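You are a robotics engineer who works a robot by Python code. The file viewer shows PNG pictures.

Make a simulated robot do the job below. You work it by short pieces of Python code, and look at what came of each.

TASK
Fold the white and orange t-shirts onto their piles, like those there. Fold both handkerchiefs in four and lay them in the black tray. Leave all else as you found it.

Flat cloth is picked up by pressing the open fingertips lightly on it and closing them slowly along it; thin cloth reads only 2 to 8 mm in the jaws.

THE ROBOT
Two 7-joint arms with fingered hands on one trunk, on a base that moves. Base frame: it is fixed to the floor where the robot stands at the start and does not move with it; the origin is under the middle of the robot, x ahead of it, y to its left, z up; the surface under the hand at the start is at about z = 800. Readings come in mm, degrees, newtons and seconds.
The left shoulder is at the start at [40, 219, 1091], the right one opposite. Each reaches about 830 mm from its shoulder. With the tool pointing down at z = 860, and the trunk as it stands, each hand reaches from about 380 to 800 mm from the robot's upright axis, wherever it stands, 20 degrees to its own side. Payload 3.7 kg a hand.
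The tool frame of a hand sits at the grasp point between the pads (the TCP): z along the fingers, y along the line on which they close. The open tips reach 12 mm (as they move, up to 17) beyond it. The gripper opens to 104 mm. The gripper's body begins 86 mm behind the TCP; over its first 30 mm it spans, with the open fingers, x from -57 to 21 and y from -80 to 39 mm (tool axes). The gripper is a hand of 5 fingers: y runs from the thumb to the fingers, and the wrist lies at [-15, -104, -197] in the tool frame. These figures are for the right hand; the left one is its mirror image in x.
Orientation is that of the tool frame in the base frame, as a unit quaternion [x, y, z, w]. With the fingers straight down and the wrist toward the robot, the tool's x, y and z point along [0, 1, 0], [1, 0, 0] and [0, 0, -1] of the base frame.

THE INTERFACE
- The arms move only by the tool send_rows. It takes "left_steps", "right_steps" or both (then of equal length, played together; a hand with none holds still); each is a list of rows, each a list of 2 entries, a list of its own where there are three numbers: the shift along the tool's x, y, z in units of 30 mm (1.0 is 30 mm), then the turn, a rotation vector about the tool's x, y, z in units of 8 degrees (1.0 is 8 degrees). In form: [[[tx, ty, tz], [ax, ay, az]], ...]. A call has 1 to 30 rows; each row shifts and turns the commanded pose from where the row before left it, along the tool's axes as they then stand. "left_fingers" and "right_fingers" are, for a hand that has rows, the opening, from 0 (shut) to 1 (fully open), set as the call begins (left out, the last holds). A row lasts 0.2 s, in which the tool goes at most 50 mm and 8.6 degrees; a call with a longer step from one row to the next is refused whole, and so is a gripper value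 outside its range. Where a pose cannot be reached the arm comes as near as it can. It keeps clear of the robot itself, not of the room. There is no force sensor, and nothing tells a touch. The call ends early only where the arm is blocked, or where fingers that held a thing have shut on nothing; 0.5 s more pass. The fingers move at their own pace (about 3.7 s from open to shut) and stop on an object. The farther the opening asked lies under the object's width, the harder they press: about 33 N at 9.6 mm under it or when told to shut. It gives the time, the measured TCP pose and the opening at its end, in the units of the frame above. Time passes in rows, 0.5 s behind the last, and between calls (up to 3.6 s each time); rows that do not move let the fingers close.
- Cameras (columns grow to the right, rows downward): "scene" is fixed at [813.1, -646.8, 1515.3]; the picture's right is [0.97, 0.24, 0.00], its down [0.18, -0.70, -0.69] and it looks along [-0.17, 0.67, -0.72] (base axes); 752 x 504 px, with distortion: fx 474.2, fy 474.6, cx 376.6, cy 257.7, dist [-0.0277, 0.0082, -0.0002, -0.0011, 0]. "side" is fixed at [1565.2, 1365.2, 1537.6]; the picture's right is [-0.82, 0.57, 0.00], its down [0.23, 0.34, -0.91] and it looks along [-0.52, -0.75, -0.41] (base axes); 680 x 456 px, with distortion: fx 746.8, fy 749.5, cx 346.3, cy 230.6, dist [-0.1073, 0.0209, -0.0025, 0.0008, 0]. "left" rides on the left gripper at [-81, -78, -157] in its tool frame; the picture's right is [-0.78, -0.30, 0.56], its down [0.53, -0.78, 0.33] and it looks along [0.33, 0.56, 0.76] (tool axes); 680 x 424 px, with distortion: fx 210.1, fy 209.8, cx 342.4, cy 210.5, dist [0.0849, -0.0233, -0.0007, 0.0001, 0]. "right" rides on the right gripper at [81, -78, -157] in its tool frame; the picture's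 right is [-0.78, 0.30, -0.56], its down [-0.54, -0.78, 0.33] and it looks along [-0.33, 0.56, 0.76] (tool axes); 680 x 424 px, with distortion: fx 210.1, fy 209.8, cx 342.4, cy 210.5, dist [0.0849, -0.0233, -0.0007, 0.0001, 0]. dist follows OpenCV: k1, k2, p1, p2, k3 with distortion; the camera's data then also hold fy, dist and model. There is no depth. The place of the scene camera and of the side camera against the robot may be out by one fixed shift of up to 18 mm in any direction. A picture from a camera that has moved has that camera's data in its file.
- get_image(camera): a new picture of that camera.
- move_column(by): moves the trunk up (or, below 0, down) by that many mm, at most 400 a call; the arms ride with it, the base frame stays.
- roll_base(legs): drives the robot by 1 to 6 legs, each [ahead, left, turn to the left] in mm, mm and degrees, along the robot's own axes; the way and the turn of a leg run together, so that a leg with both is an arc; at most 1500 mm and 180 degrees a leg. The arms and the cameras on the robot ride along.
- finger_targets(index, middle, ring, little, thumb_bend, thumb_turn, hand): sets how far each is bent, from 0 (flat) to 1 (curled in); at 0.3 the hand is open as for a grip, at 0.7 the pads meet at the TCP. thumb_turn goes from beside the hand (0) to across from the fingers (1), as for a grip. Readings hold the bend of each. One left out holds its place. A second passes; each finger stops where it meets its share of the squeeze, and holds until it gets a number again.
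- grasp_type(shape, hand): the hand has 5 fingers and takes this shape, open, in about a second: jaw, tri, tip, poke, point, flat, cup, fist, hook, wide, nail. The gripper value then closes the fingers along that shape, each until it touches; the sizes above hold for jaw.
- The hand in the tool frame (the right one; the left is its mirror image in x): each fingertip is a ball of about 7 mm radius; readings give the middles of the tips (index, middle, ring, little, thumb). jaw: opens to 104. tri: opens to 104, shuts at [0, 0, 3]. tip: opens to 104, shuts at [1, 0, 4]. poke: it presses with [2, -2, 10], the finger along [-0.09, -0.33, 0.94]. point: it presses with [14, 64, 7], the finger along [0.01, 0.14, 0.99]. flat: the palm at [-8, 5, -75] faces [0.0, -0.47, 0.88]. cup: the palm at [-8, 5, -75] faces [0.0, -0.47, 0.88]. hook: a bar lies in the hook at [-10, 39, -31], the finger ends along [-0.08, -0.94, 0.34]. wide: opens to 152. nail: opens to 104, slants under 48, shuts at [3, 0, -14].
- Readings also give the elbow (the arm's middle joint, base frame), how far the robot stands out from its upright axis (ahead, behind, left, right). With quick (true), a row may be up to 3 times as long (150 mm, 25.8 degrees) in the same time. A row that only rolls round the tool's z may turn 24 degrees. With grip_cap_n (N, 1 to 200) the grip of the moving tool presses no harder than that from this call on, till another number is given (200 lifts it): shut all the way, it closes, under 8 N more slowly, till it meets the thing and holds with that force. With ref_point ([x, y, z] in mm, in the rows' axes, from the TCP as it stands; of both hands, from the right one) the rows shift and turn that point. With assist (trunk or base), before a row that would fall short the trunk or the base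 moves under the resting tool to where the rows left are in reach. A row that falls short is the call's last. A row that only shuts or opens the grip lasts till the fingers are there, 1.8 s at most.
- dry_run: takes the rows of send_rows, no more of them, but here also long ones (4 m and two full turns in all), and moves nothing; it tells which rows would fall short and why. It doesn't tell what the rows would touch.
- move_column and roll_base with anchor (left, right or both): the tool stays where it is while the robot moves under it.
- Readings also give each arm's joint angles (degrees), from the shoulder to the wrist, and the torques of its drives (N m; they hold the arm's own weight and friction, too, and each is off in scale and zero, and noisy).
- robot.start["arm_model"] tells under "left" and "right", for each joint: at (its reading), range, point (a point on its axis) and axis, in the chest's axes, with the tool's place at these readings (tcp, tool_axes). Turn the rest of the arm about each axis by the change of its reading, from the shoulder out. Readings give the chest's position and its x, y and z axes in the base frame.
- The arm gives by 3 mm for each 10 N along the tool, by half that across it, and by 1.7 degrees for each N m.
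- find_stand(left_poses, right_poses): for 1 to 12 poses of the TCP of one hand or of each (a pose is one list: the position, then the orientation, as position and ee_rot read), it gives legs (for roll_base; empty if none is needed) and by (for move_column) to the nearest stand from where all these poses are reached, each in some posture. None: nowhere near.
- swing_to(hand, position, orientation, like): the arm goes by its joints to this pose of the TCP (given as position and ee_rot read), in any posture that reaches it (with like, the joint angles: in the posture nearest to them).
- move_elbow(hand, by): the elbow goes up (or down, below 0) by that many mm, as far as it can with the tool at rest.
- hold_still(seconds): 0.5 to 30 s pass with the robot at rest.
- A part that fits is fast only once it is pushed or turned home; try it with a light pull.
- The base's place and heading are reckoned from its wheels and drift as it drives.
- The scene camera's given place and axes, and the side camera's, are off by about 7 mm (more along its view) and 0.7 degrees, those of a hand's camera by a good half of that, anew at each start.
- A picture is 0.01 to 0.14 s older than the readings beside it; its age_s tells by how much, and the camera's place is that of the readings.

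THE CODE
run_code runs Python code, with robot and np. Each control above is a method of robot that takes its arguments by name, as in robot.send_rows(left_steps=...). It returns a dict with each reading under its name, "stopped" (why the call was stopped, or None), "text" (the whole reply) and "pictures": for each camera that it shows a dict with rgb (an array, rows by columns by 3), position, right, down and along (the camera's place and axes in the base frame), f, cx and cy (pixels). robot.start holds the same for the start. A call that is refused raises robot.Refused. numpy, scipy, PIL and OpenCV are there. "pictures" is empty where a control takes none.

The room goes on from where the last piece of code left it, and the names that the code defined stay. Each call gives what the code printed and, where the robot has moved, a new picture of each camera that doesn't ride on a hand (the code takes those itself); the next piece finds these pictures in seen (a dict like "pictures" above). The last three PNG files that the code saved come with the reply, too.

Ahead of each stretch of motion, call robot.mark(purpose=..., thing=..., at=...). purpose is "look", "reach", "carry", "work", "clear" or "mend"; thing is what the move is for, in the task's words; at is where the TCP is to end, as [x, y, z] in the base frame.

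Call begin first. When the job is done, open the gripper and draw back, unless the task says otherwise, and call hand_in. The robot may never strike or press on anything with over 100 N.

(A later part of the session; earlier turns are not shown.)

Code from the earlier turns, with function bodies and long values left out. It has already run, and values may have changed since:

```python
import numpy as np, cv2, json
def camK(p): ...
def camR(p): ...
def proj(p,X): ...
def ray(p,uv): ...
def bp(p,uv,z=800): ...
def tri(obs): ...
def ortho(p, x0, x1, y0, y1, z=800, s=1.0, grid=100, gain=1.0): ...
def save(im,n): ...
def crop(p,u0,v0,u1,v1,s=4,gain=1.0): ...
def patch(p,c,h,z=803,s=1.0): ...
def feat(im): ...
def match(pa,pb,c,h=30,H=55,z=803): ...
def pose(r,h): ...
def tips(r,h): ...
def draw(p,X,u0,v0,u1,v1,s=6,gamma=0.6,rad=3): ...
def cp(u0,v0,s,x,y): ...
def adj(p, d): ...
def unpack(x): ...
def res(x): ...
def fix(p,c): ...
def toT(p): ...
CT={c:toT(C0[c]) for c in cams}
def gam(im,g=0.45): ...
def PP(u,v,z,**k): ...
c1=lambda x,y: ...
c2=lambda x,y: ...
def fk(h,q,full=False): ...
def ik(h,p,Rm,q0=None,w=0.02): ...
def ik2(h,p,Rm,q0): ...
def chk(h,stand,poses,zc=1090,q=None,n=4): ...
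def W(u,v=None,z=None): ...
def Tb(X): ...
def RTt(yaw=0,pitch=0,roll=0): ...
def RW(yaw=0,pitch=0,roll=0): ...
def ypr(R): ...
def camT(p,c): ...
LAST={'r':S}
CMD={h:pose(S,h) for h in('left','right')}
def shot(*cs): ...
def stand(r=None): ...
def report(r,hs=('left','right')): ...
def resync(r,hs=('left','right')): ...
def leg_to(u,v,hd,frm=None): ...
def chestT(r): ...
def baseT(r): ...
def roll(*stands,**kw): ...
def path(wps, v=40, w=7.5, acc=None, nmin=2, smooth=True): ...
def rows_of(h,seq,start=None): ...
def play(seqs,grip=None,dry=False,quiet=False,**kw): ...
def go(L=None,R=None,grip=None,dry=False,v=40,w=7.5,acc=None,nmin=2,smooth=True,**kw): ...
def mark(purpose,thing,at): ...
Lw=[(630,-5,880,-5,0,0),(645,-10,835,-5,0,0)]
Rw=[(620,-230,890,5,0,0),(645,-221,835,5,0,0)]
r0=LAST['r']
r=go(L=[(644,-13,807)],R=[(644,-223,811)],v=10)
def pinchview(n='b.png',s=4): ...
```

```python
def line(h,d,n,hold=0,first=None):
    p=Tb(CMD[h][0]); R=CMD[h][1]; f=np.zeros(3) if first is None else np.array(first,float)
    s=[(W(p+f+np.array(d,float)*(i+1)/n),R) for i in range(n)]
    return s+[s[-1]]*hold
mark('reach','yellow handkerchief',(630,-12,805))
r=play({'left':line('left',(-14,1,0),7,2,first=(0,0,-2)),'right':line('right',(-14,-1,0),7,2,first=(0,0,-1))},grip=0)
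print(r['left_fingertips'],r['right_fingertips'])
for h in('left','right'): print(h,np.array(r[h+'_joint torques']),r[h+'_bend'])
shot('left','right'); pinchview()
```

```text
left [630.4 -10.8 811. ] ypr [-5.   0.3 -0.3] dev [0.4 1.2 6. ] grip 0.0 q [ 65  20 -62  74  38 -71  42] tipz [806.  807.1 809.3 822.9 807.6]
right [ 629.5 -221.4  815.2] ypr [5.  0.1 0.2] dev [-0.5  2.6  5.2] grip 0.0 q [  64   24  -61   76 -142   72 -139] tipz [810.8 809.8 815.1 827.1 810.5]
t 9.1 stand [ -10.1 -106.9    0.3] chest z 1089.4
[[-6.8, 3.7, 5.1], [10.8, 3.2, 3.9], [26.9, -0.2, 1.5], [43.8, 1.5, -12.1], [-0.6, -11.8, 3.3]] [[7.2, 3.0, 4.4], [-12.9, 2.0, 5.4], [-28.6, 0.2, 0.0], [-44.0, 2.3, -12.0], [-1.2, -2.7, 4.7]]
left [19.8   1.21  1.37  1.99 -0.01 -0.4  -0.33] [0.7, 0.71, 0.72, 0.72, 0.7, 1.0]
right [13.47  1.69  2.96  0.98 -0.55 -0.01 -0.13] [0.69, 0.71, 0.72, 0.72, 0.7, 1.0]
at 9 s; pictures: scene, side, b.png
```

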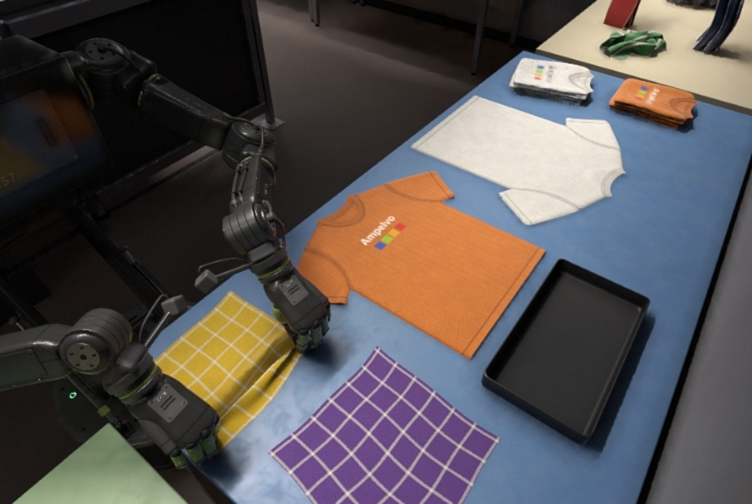

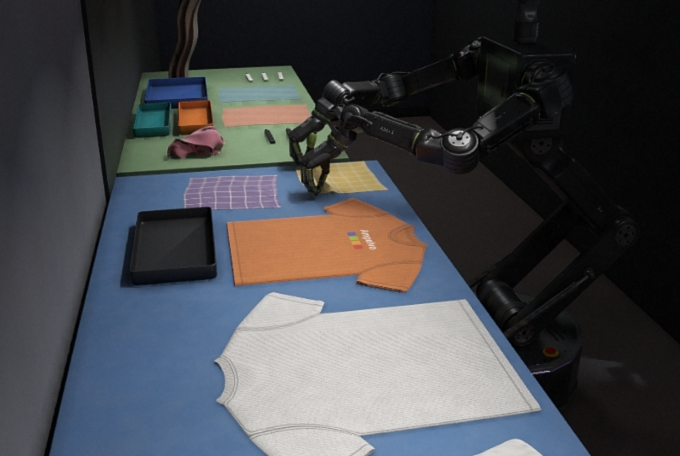

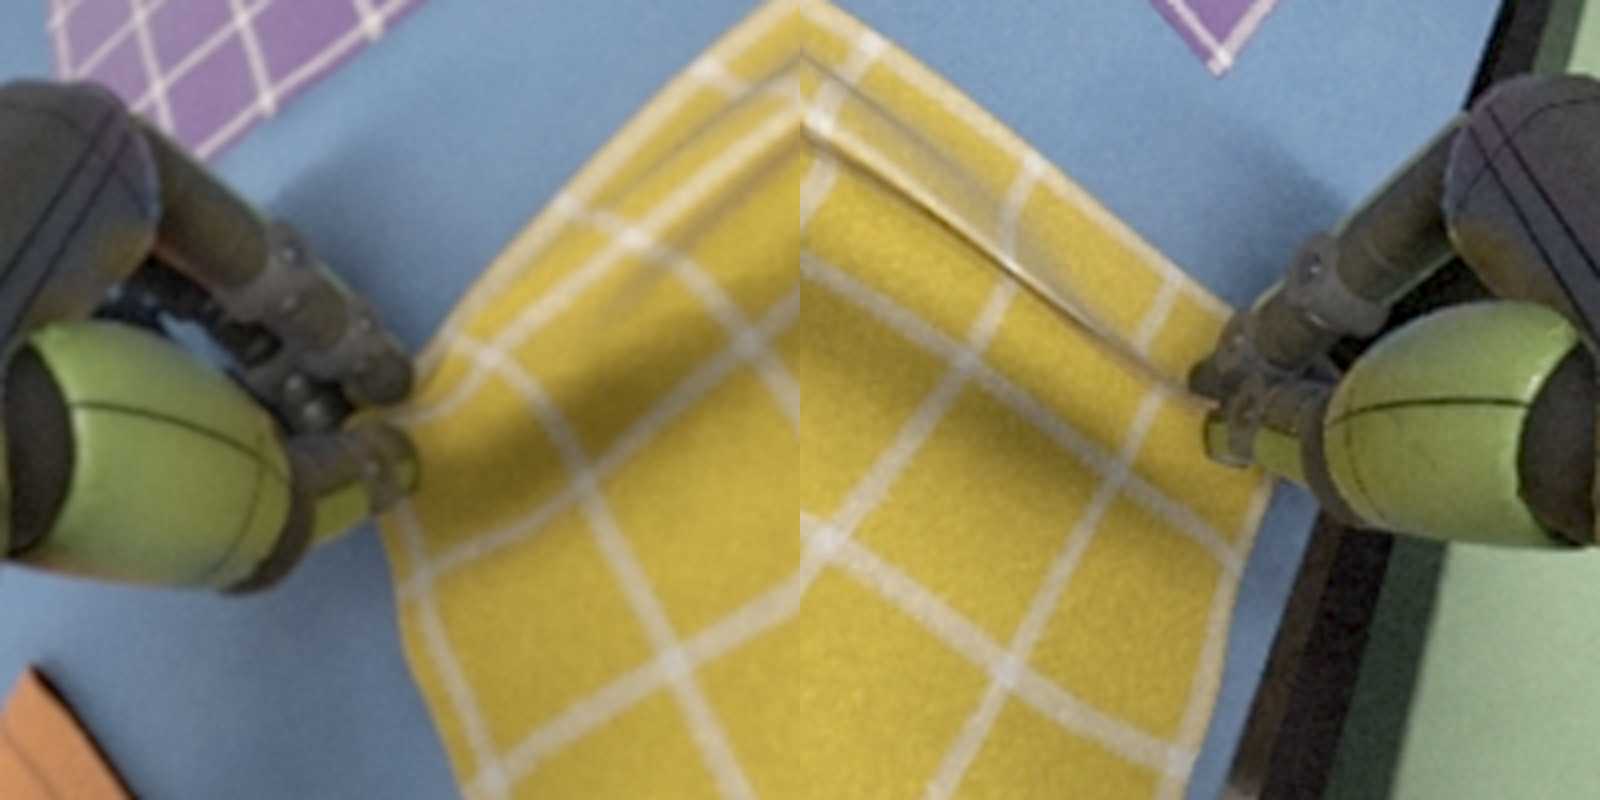

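```python
mark('work','yellow handkerchief',(555,-12,870))
r=go(L=[(622,-12,830,-5,3),(595,-12,858,-5,8),(555,-12,868,-5,14)],R=[(622,-224,834,5,3),(595,-224,862,5,8),(555,-224,872,5,14)],v=20)
shot('scene','side','left','right'); pinchview(s=4)
save(np.hstack([crop(CT['scene'],90,250,330,490,s=3.5),crop(CT['side'],270,120,420,220,s=8.4)[:840,:900]]),'a.png')
save(np.hstack([ortho(CT[c],380,720,-280,60,z=802,s=1.6,grid=50) for c in('scene','left','right')]),'c.png')
```

```text
left [553.6 -10.4 869.8] ypr [-4.9 13.8  0.2] dev [-1.4  1.6  1.8] grip 0.0 q [ 60  32 -62 108  24 -80  58] tipz [866.7 866.5 868.4 882.1 865.7]
right [ 553.7 -222.7  874.1] ypr [ 5.  13.9  0.1] dev [-1.3  1.3  2.1] grip 0.0 q [  58   36  -59  110 -154   79 -123] tipz [870.6 869.3 874.1 886.2 870.6]
t 11.3 stand [ -10.1 -106.9    0.3] chest z 1090.2
at 12 s; pictures: scene, side, b.png, a.png, c.png
```

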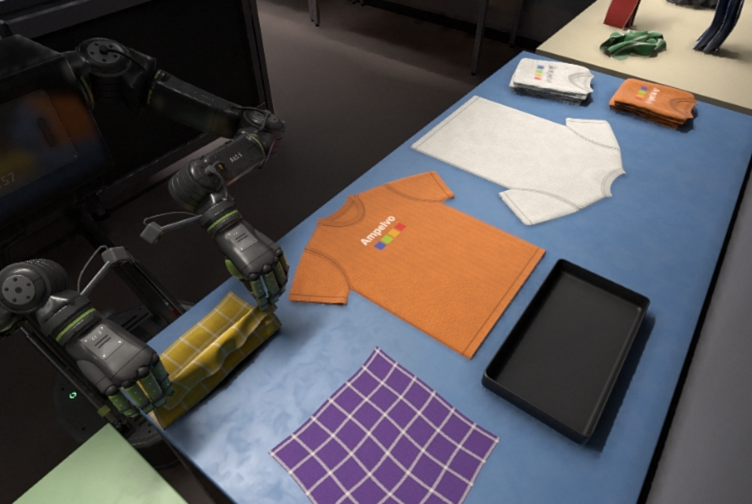

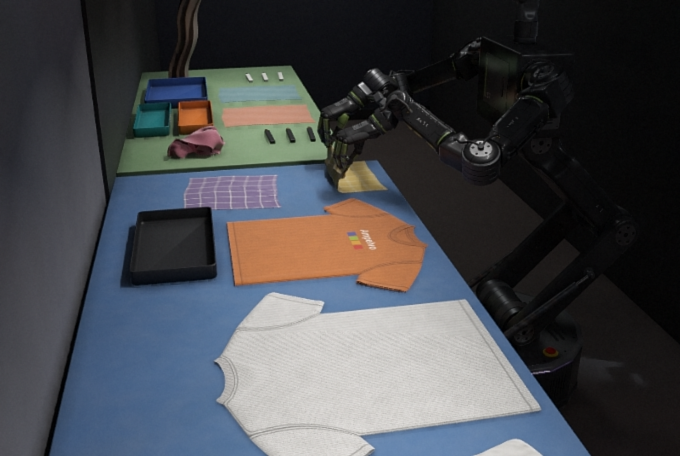

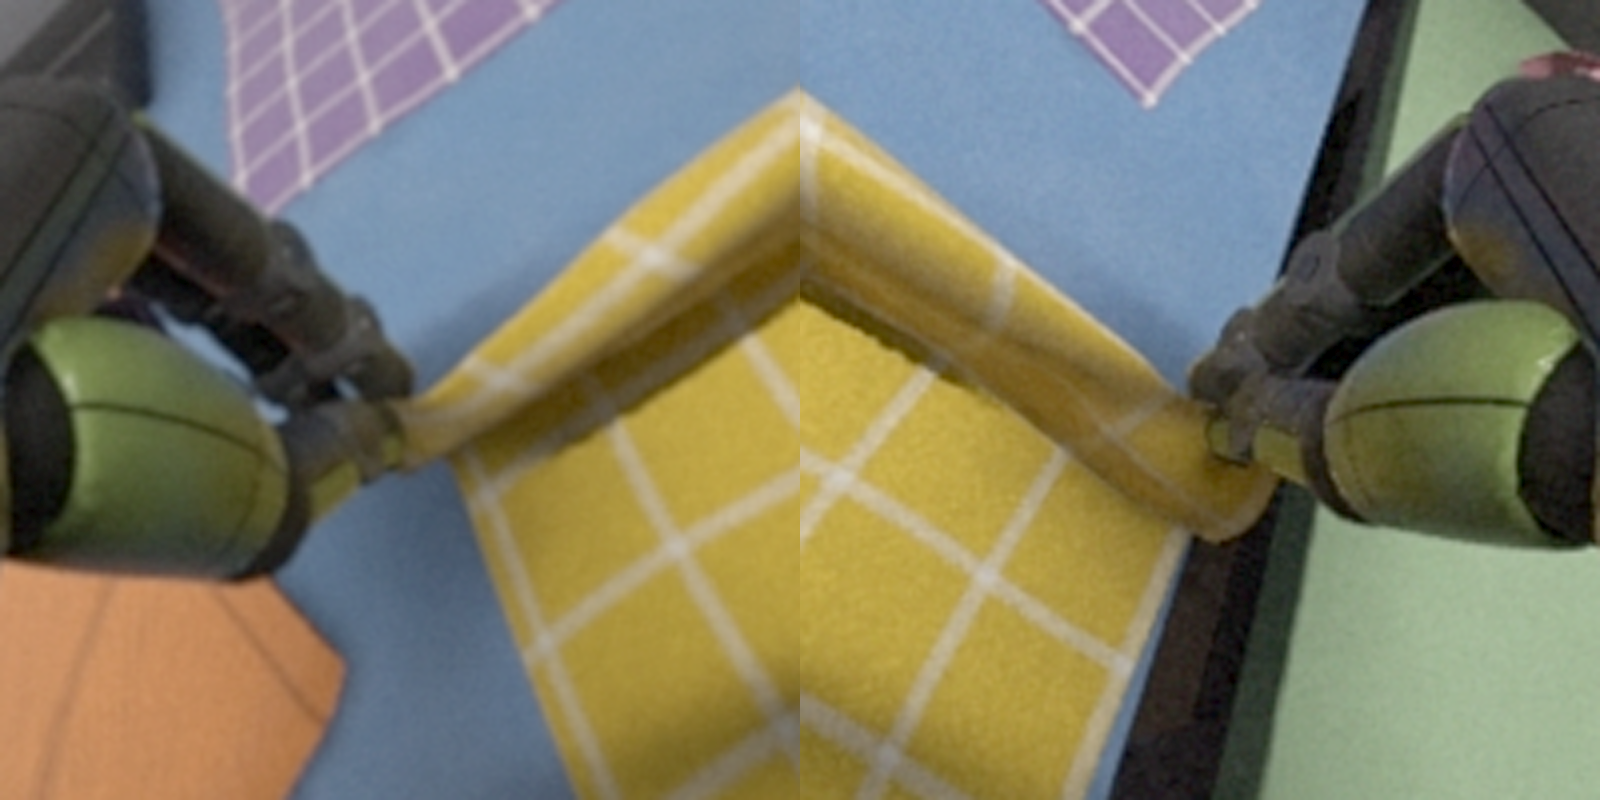

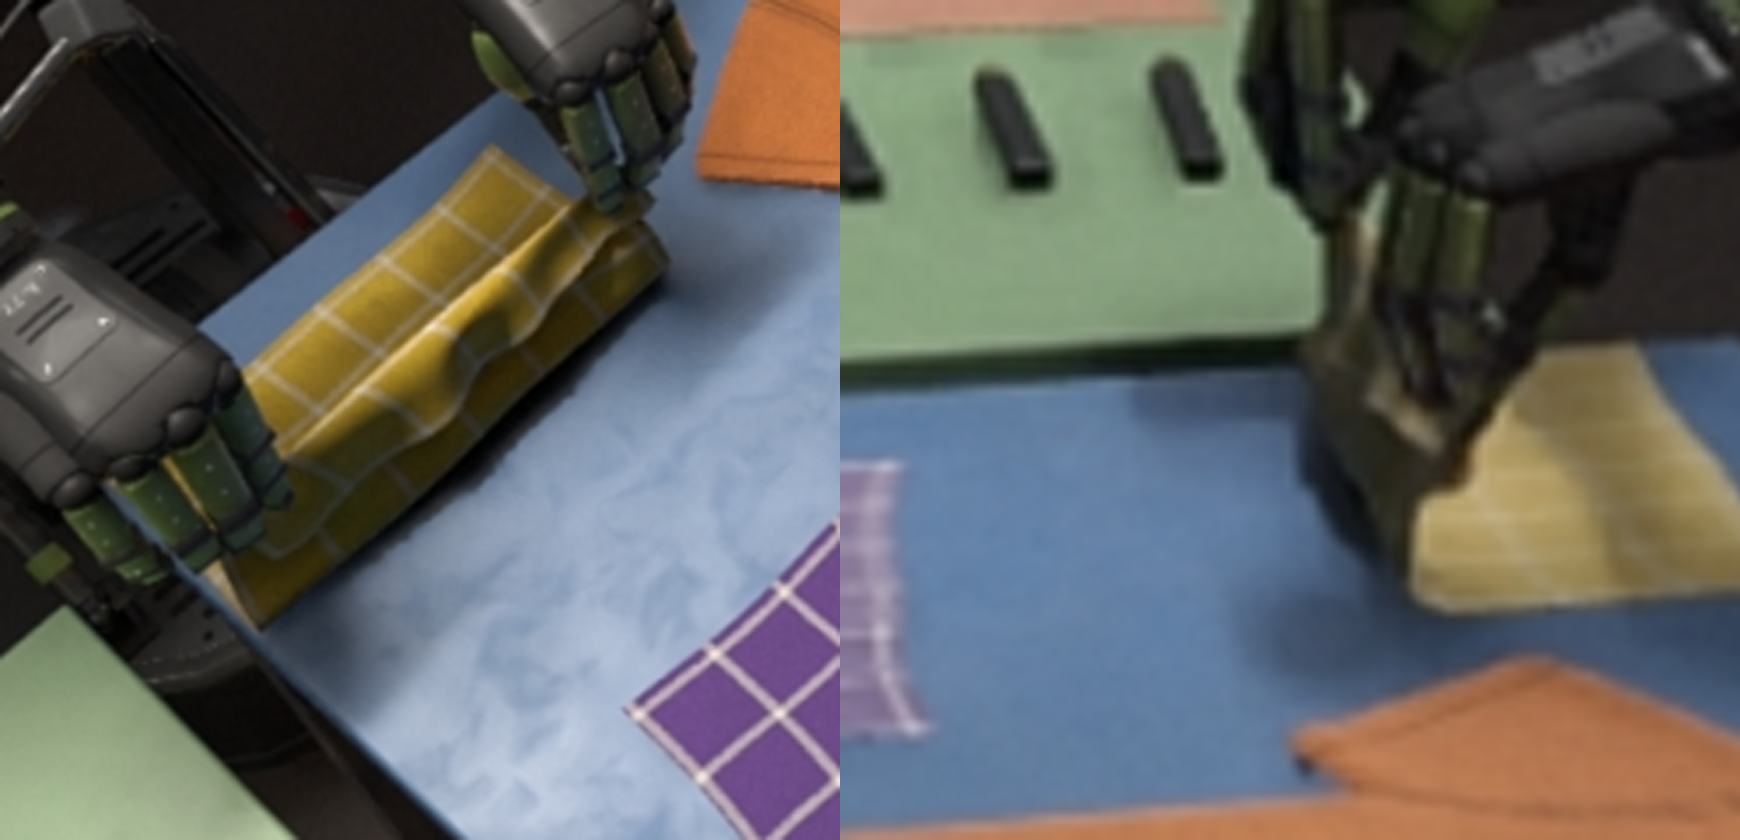

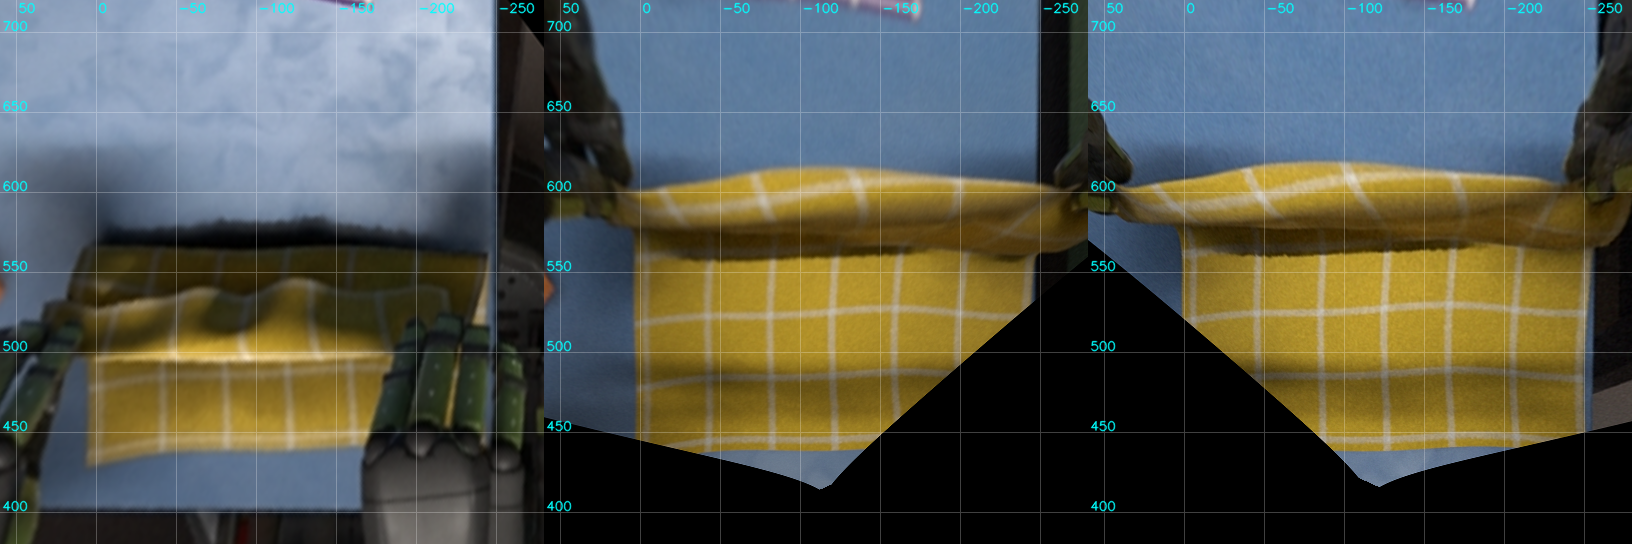

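```python
mark('work','yellow handkerchief',(496,-17,811))
r=go(L=[(520,-15,856,-5,10),(500,-17,832,-5,3),(496,-17,811,-5,-2)],R=[(520,-227,860,5,10),(500,-229,836,5,3),(496,-229,815,5,-2)],v=20)
shot('scene','side','left','right'); pinchview(s=4)
save(np.hstack([crop(CT['scene'],90,250,330,490,s=3.5),crop(CT['side'],270,120,420,220,s=8.4)[:840,200:1100]]),'a.png')
save(np.hstack([ortho(CT[c],380,720,-280,60,z=803,s=1.6,grid=50) for c in('scene','left','right')]),'c.png')
```

```text
left [495.1 -15.8 814.4] ypr [-4.8 -2.3 -0.2] dev [-0.9  1.2  3.4] grip 0.0 q [ 57  31 -63 108  35 -88  58] tipz [809.7 810.7 812.8 826.3 812.2]
right [ 494.9 -227.5  818.6] ypr [ 5.2 -2.1  0.1] dev [-1.1  1.5  3.6] grip 0.0 q [  56   37  -61  111 -143   86 -124] tipz [813.3 813.1 818.5 830.4 815.6]
t 13.4 stand [ -10.1 -106.9    0.3] chest z 1090.7
at 13 s; pictures: scene, side, b.png, a.png, c.png
```

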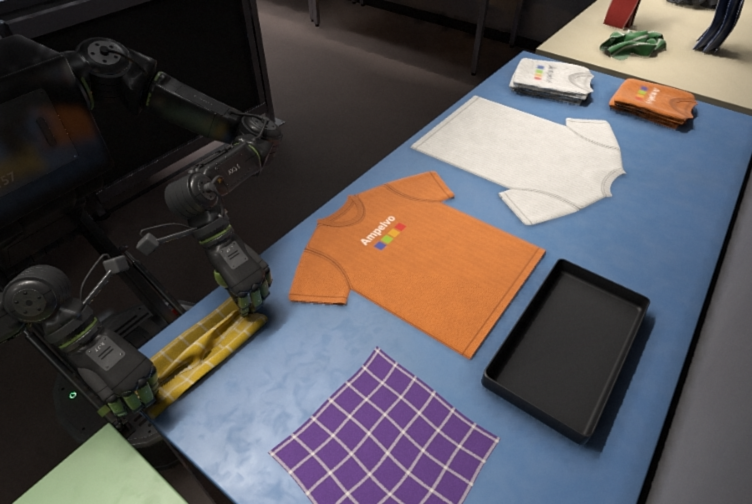

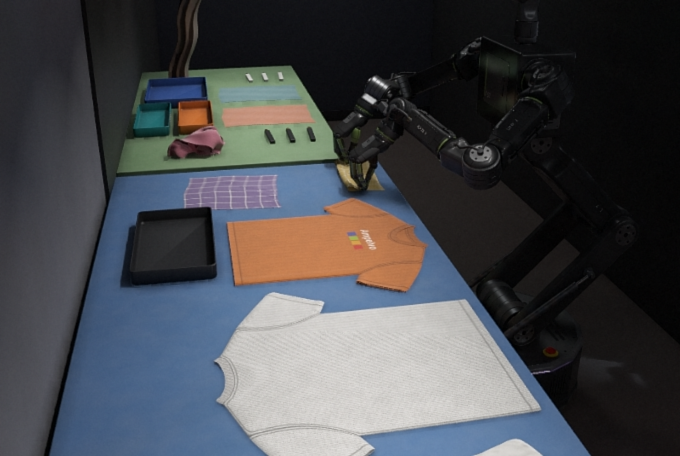

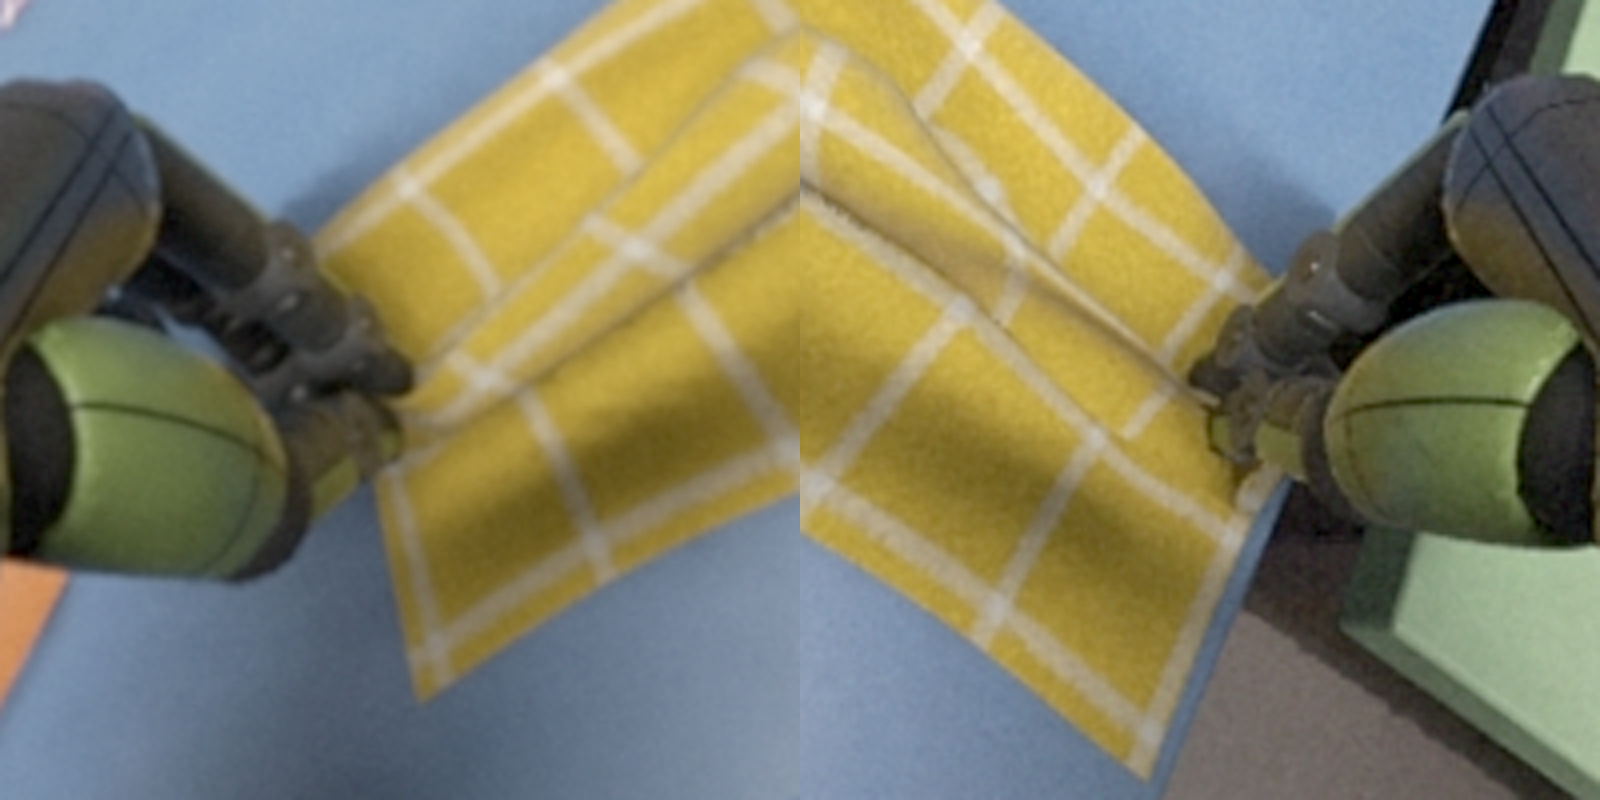

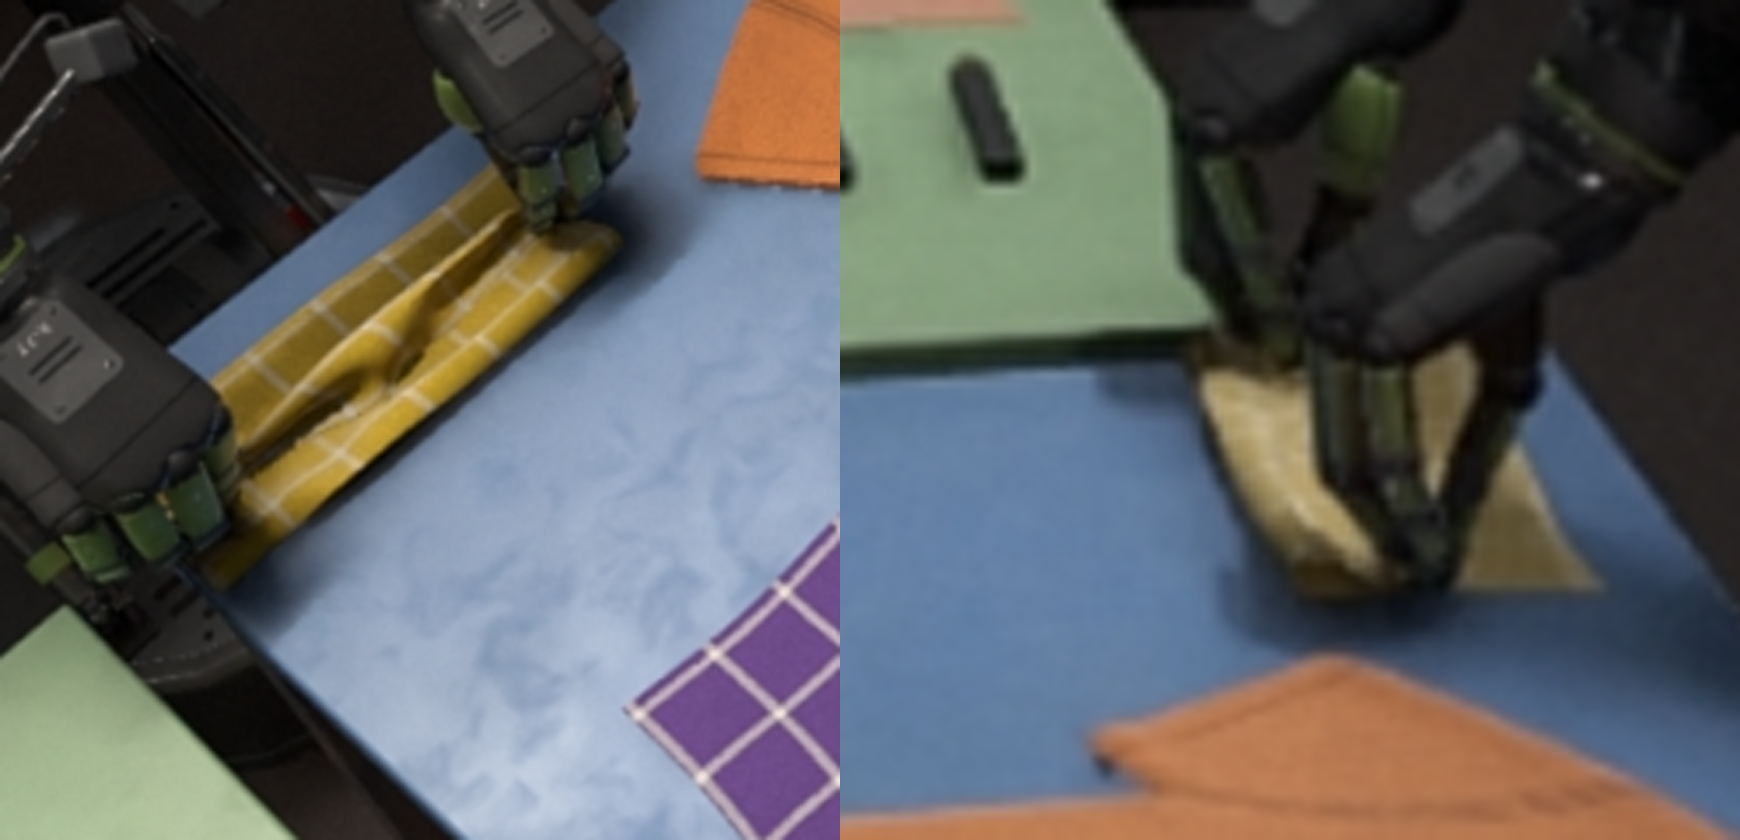

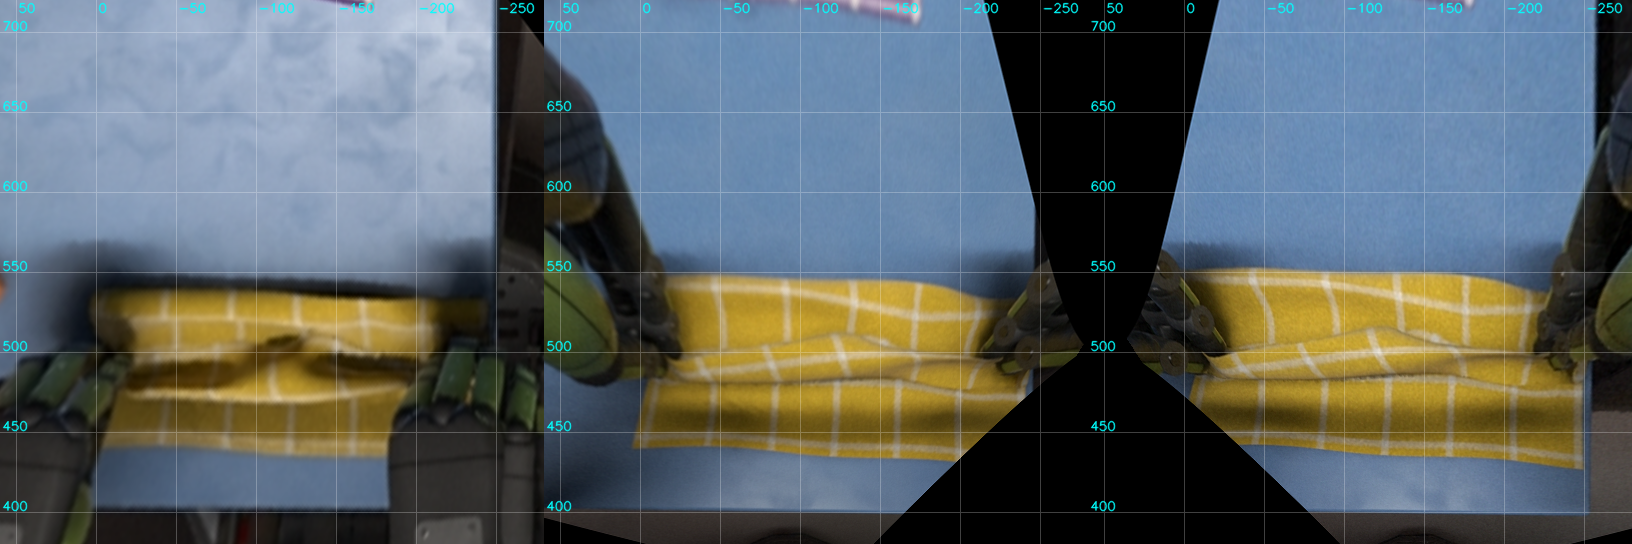

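```python
mark('work','yellow handkerchief',(480,-17,818))
r=go(L=[(480,-17,817,-5,-8)],R=[(480,-229,821,5,-8)],v=4,w=2,grip=32,acc=0,nmin=5)
print(r['left_fingertips'],r['right_fingertips'])
def views(o=(380,720,-280,60),z=803,sc=(90,250,330,490),sd=(290,120,400,220),cams=('scene','left','right')):
    shot('scene','side','left','right'); pinchview(s=3)
    A=crop(CT['scene'],*sc,s=720/(sc[3]-sc[1])); B=crop(CT['side'],*sd,s=720/(sd[3]-sd[1])); n=min(len(A),len(B))
    save(np.hstack([A[:n],B[:n]]),'a.png')
    s=min(1650/len(cams)/(o[3]-o[2]),900/(o[1]-o[0]))
    save(np.hstack([ortho(CT[c],*o,z=z,s=s,grid=50) for c in cams]),'c.png')
views()
```

```text
left [479.2 -15.7 818.4] ypr [-5.1 -8.1 -0.3] dev [-0.8  1.3  1.4] grip 34.2 q [ 58  30 -62 108  41 -92  57] tipz [811.  811.  815.4 826.2 818.8]
right [ 479.4 -227.9  822.4] ypr [ 5.2 -7.8  0. ] dev [-0.6  1.1  1.4] grip 33.6 q [  57   36  -59  110 -137   91 -125] tipz [815.2 815.4 819.4 831.4 822.6]
t 14.9 stand [ -10.2 -106.9    0.3] chest z 1090.9
[[-5.6, 23.6, 4.1], [11.6, 22.8, 4.2], [27.5, 23.4, -0.5], [43.0, 25.2, -11.7], [-0.1, -24.4, 3.1]] [[5.4, 22.6, 4.2], [-10.6, 22.8, 3.9], [-28.4, 21.3, 0.1], [-43.2, 22.9, -12.2], [-0.1, -22.8, 2.9]]
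at 15 s; pictures: scene, side, b.png, a.png, c.png
```

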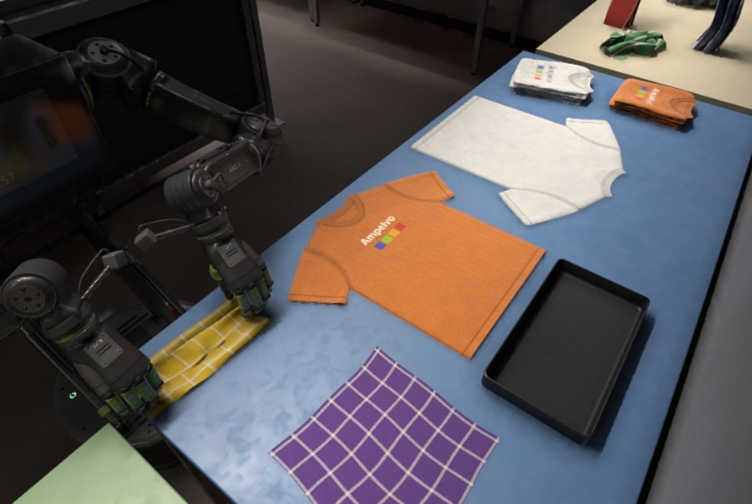

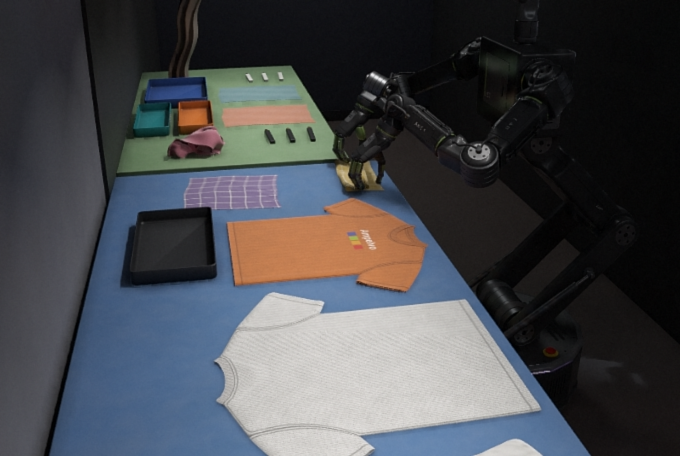

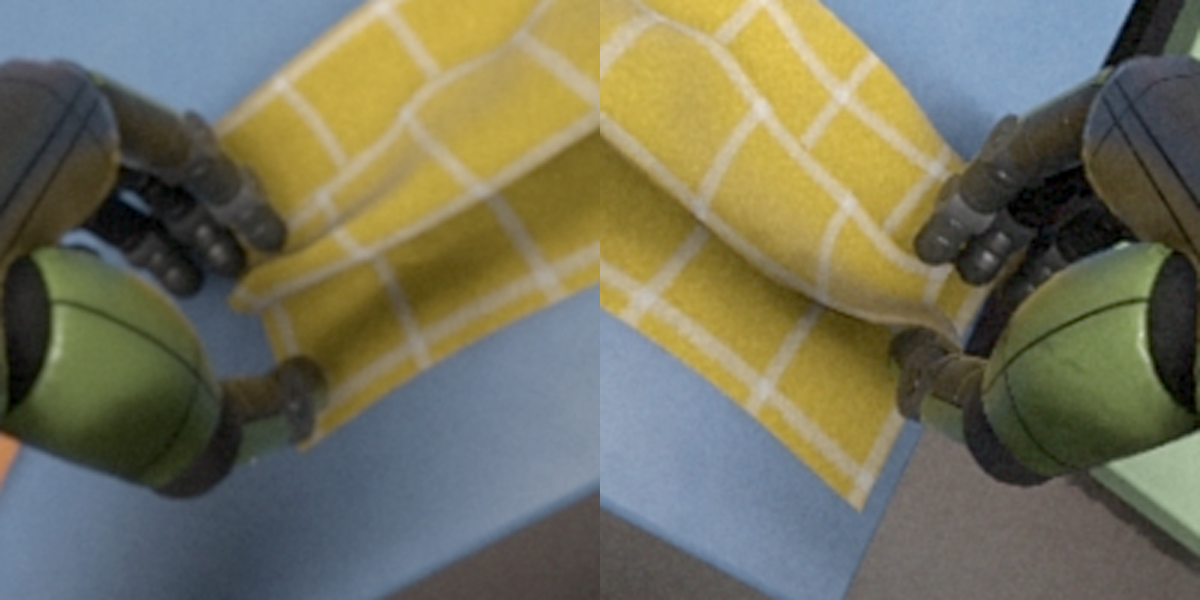

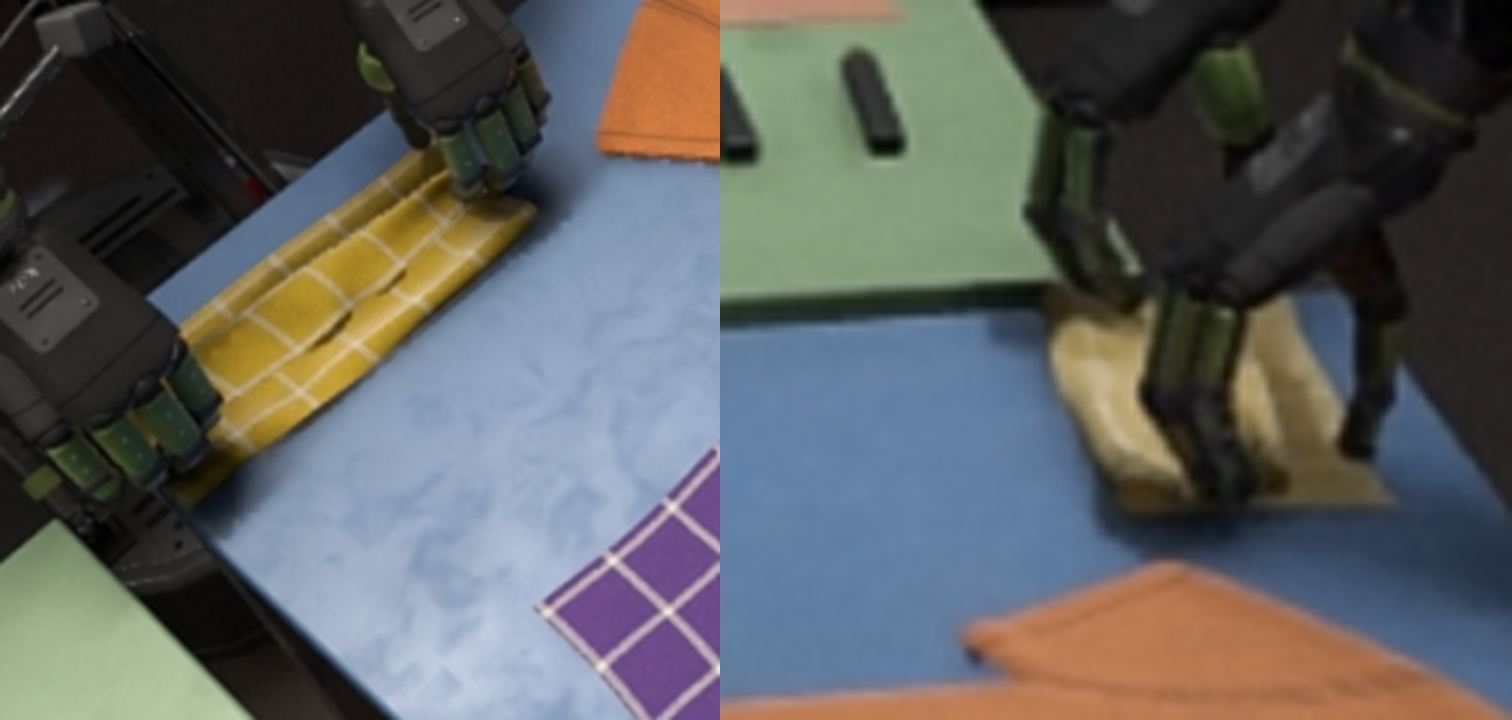

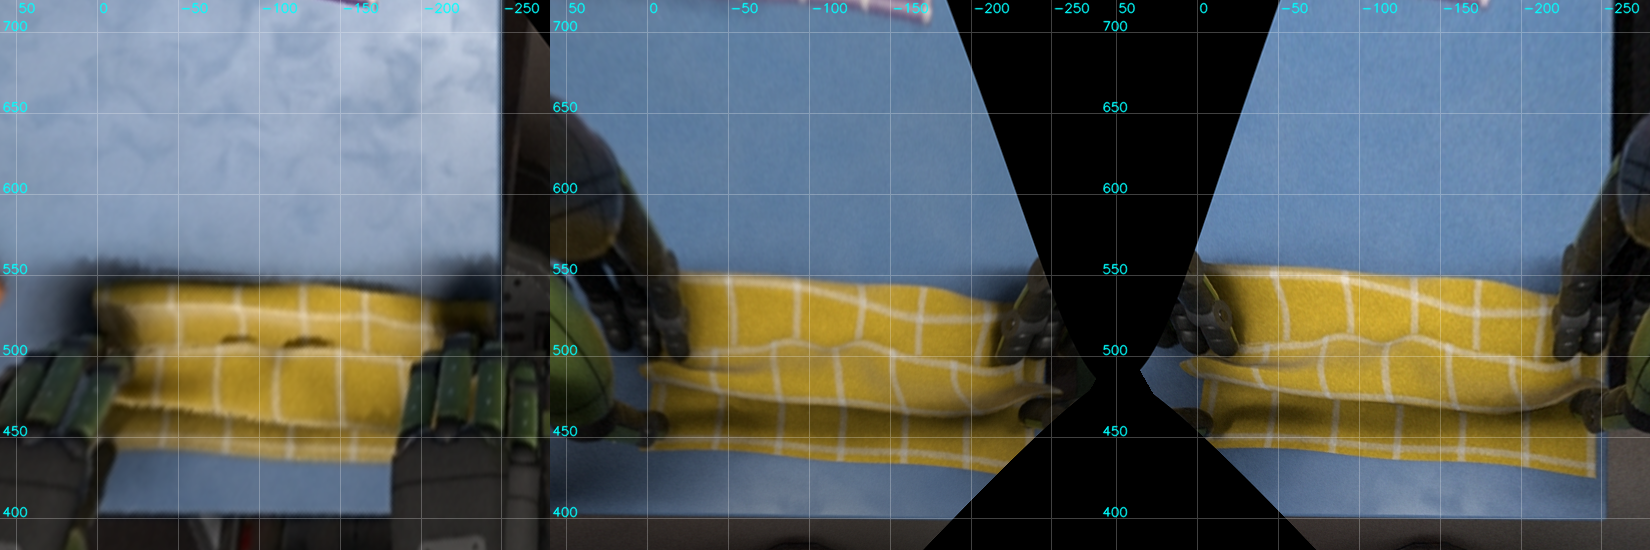

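```python
mark('work','yellow handkerchief',(450,-19,816))
r=go(L=[(474,-18,816,-5,-8),(450,-19,816,-5,-8)],R=[(474,-229,820,5,-8),(450,-228,820,5,-8)],v=8,acc=0)
views()
```

```text
left [449.2 -17.7 817.8] ypr [-5.1 -7.9 -0.3] dev [-0.8  1.3  1.8] grip 34.2 q [ 56  31 -62 114  40 -95  61] tipz [810.5 810.4 814.9 825.7 818.1]
right [ 449.3 -227.5  821.8] ypr [ 5.2 -7.7 -0. ] dev [-0.7  0.5  1.8] grip 27.3 q [  55   38  -60  117 -138   93 -121] tipz [816.5 816.1 819.5 831.2 821.5]
t 16.5 stand [ -10.1 -106.9    0.3] chest z 1090.9
at 17 s; pictures: scene, side, b.png, a.png, c.png
```

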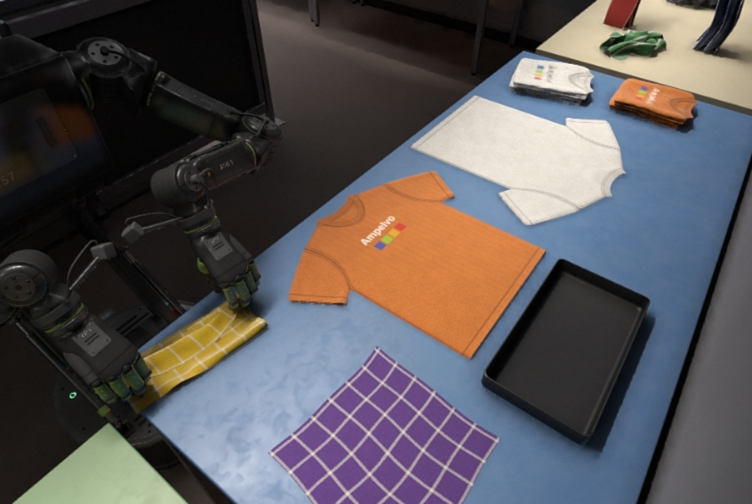

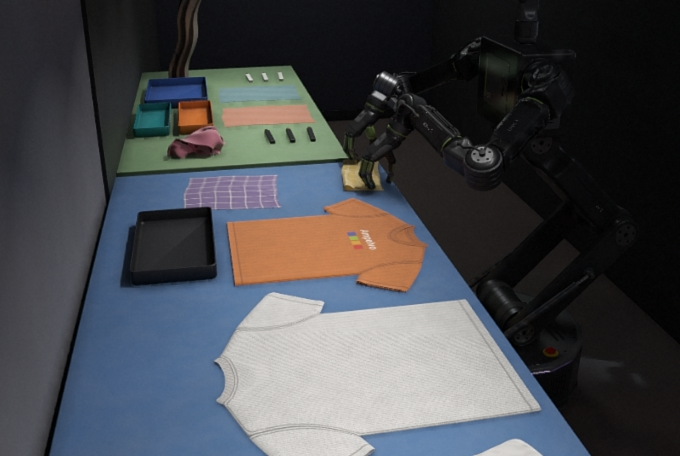

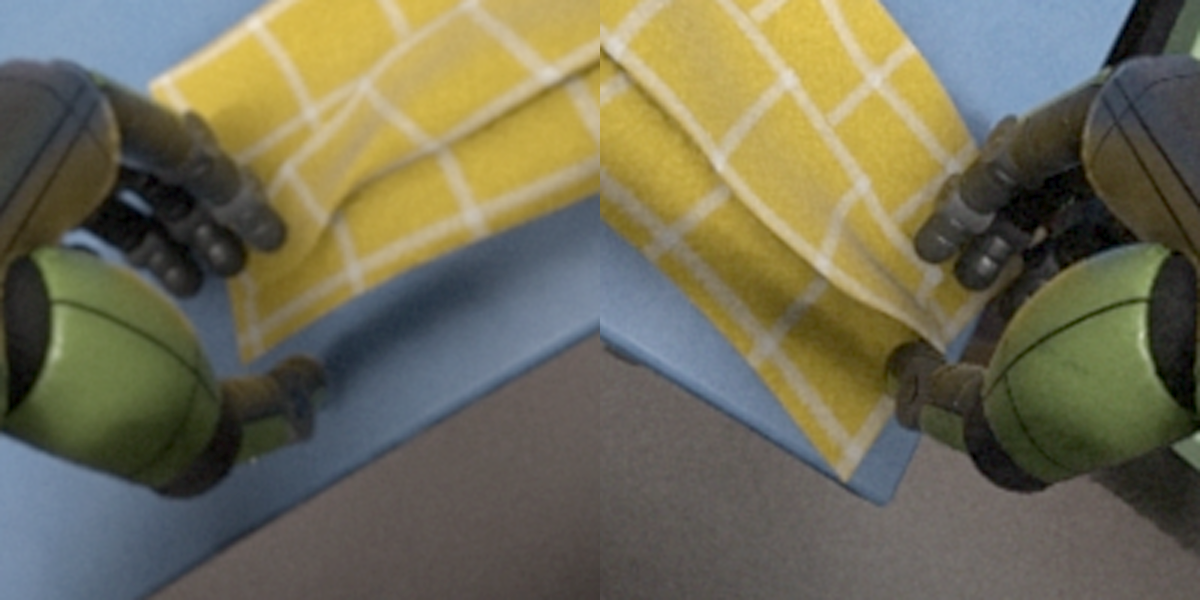

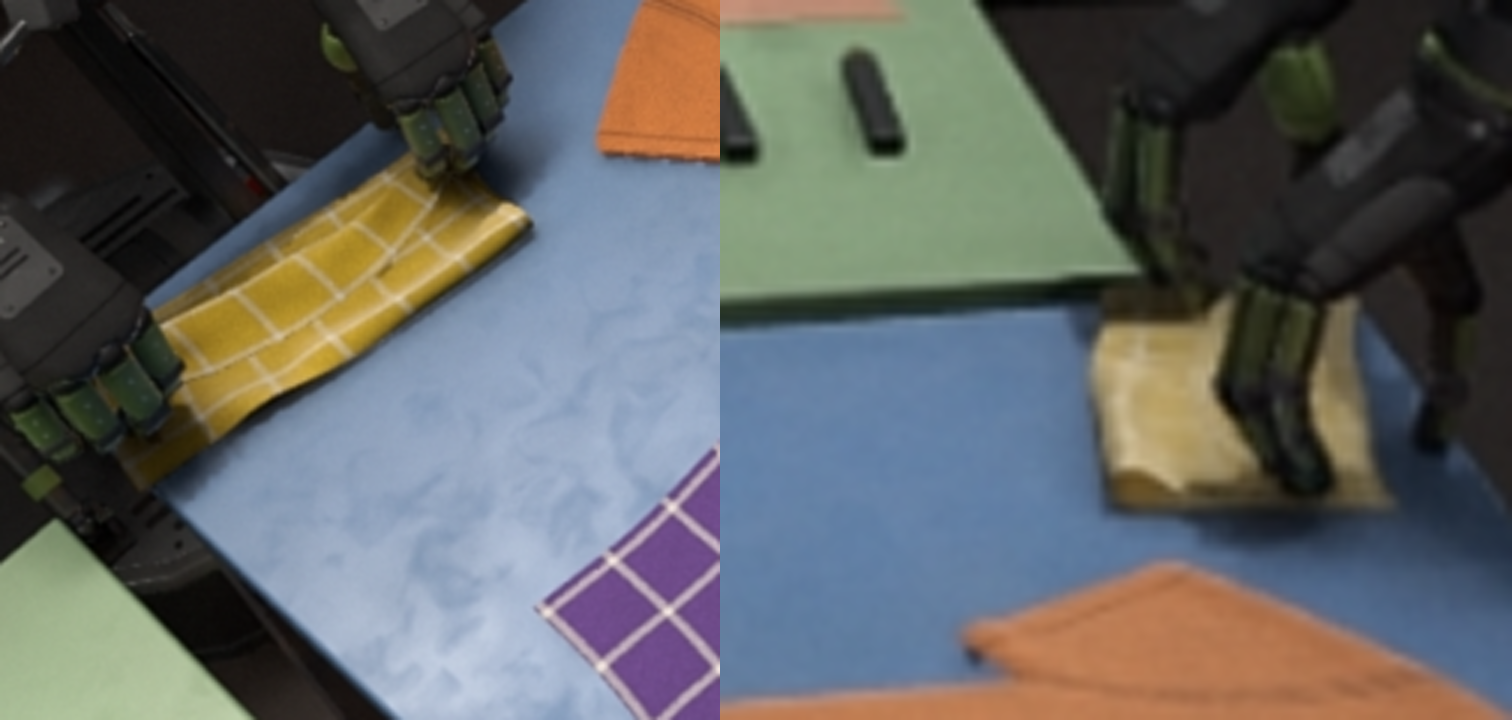

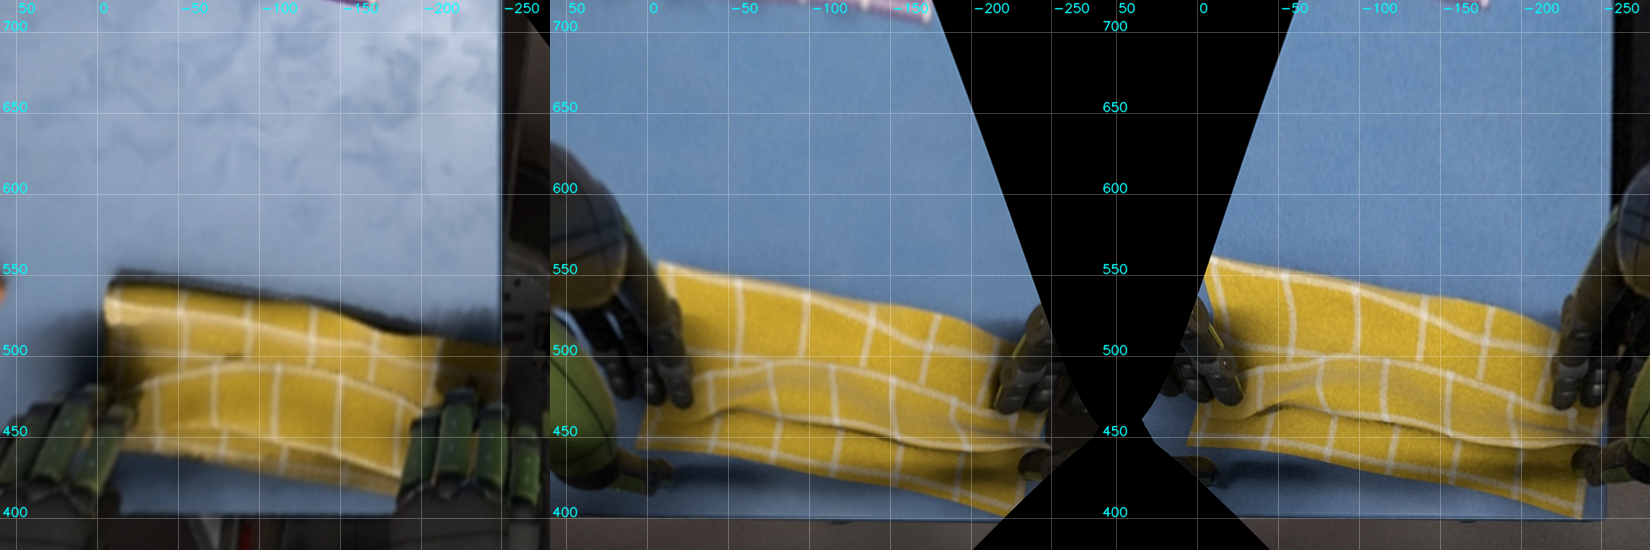

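```python
mark('mend','yellow handkerchief',(530,-28,809.5))
r=go(L=[(455,-19,838,-6,-5),(515,-26,838,-8,0),(530,-28,822,-8,0),(530,-28,809.5,-8,0)],R=[(452,-228,842,5,-5),(485,-224,842,7,0),(494,-222,826,7,0),(494,-222,813.5,7,0)],v=20,grip=0)
views()
```

```text
left [529.2 -26.8 810.7] ypr [-7.9 -0.1 -0.1] dev [-0.8  1.2  1.2] grip 0.0 q [ 58  28 -63 101  34 -82  53] tipz [806.9 806.8 809.7 821.9 808.6]
right [ 493.5 -221.   815.7] ypr [7.1 0.1 0.2] dev [-0.5  1.   2.2] grip 1.4 q [  55   37  -62  112 -145   84 -124] tipz [814.9 812.5 815.1 827.8 822.7]
t 19.2 stand [ -10.1 -106.9    0.3] chest z 1090.1
at 20 s; pictures: scene, side, b.png, a.png, c.png
```

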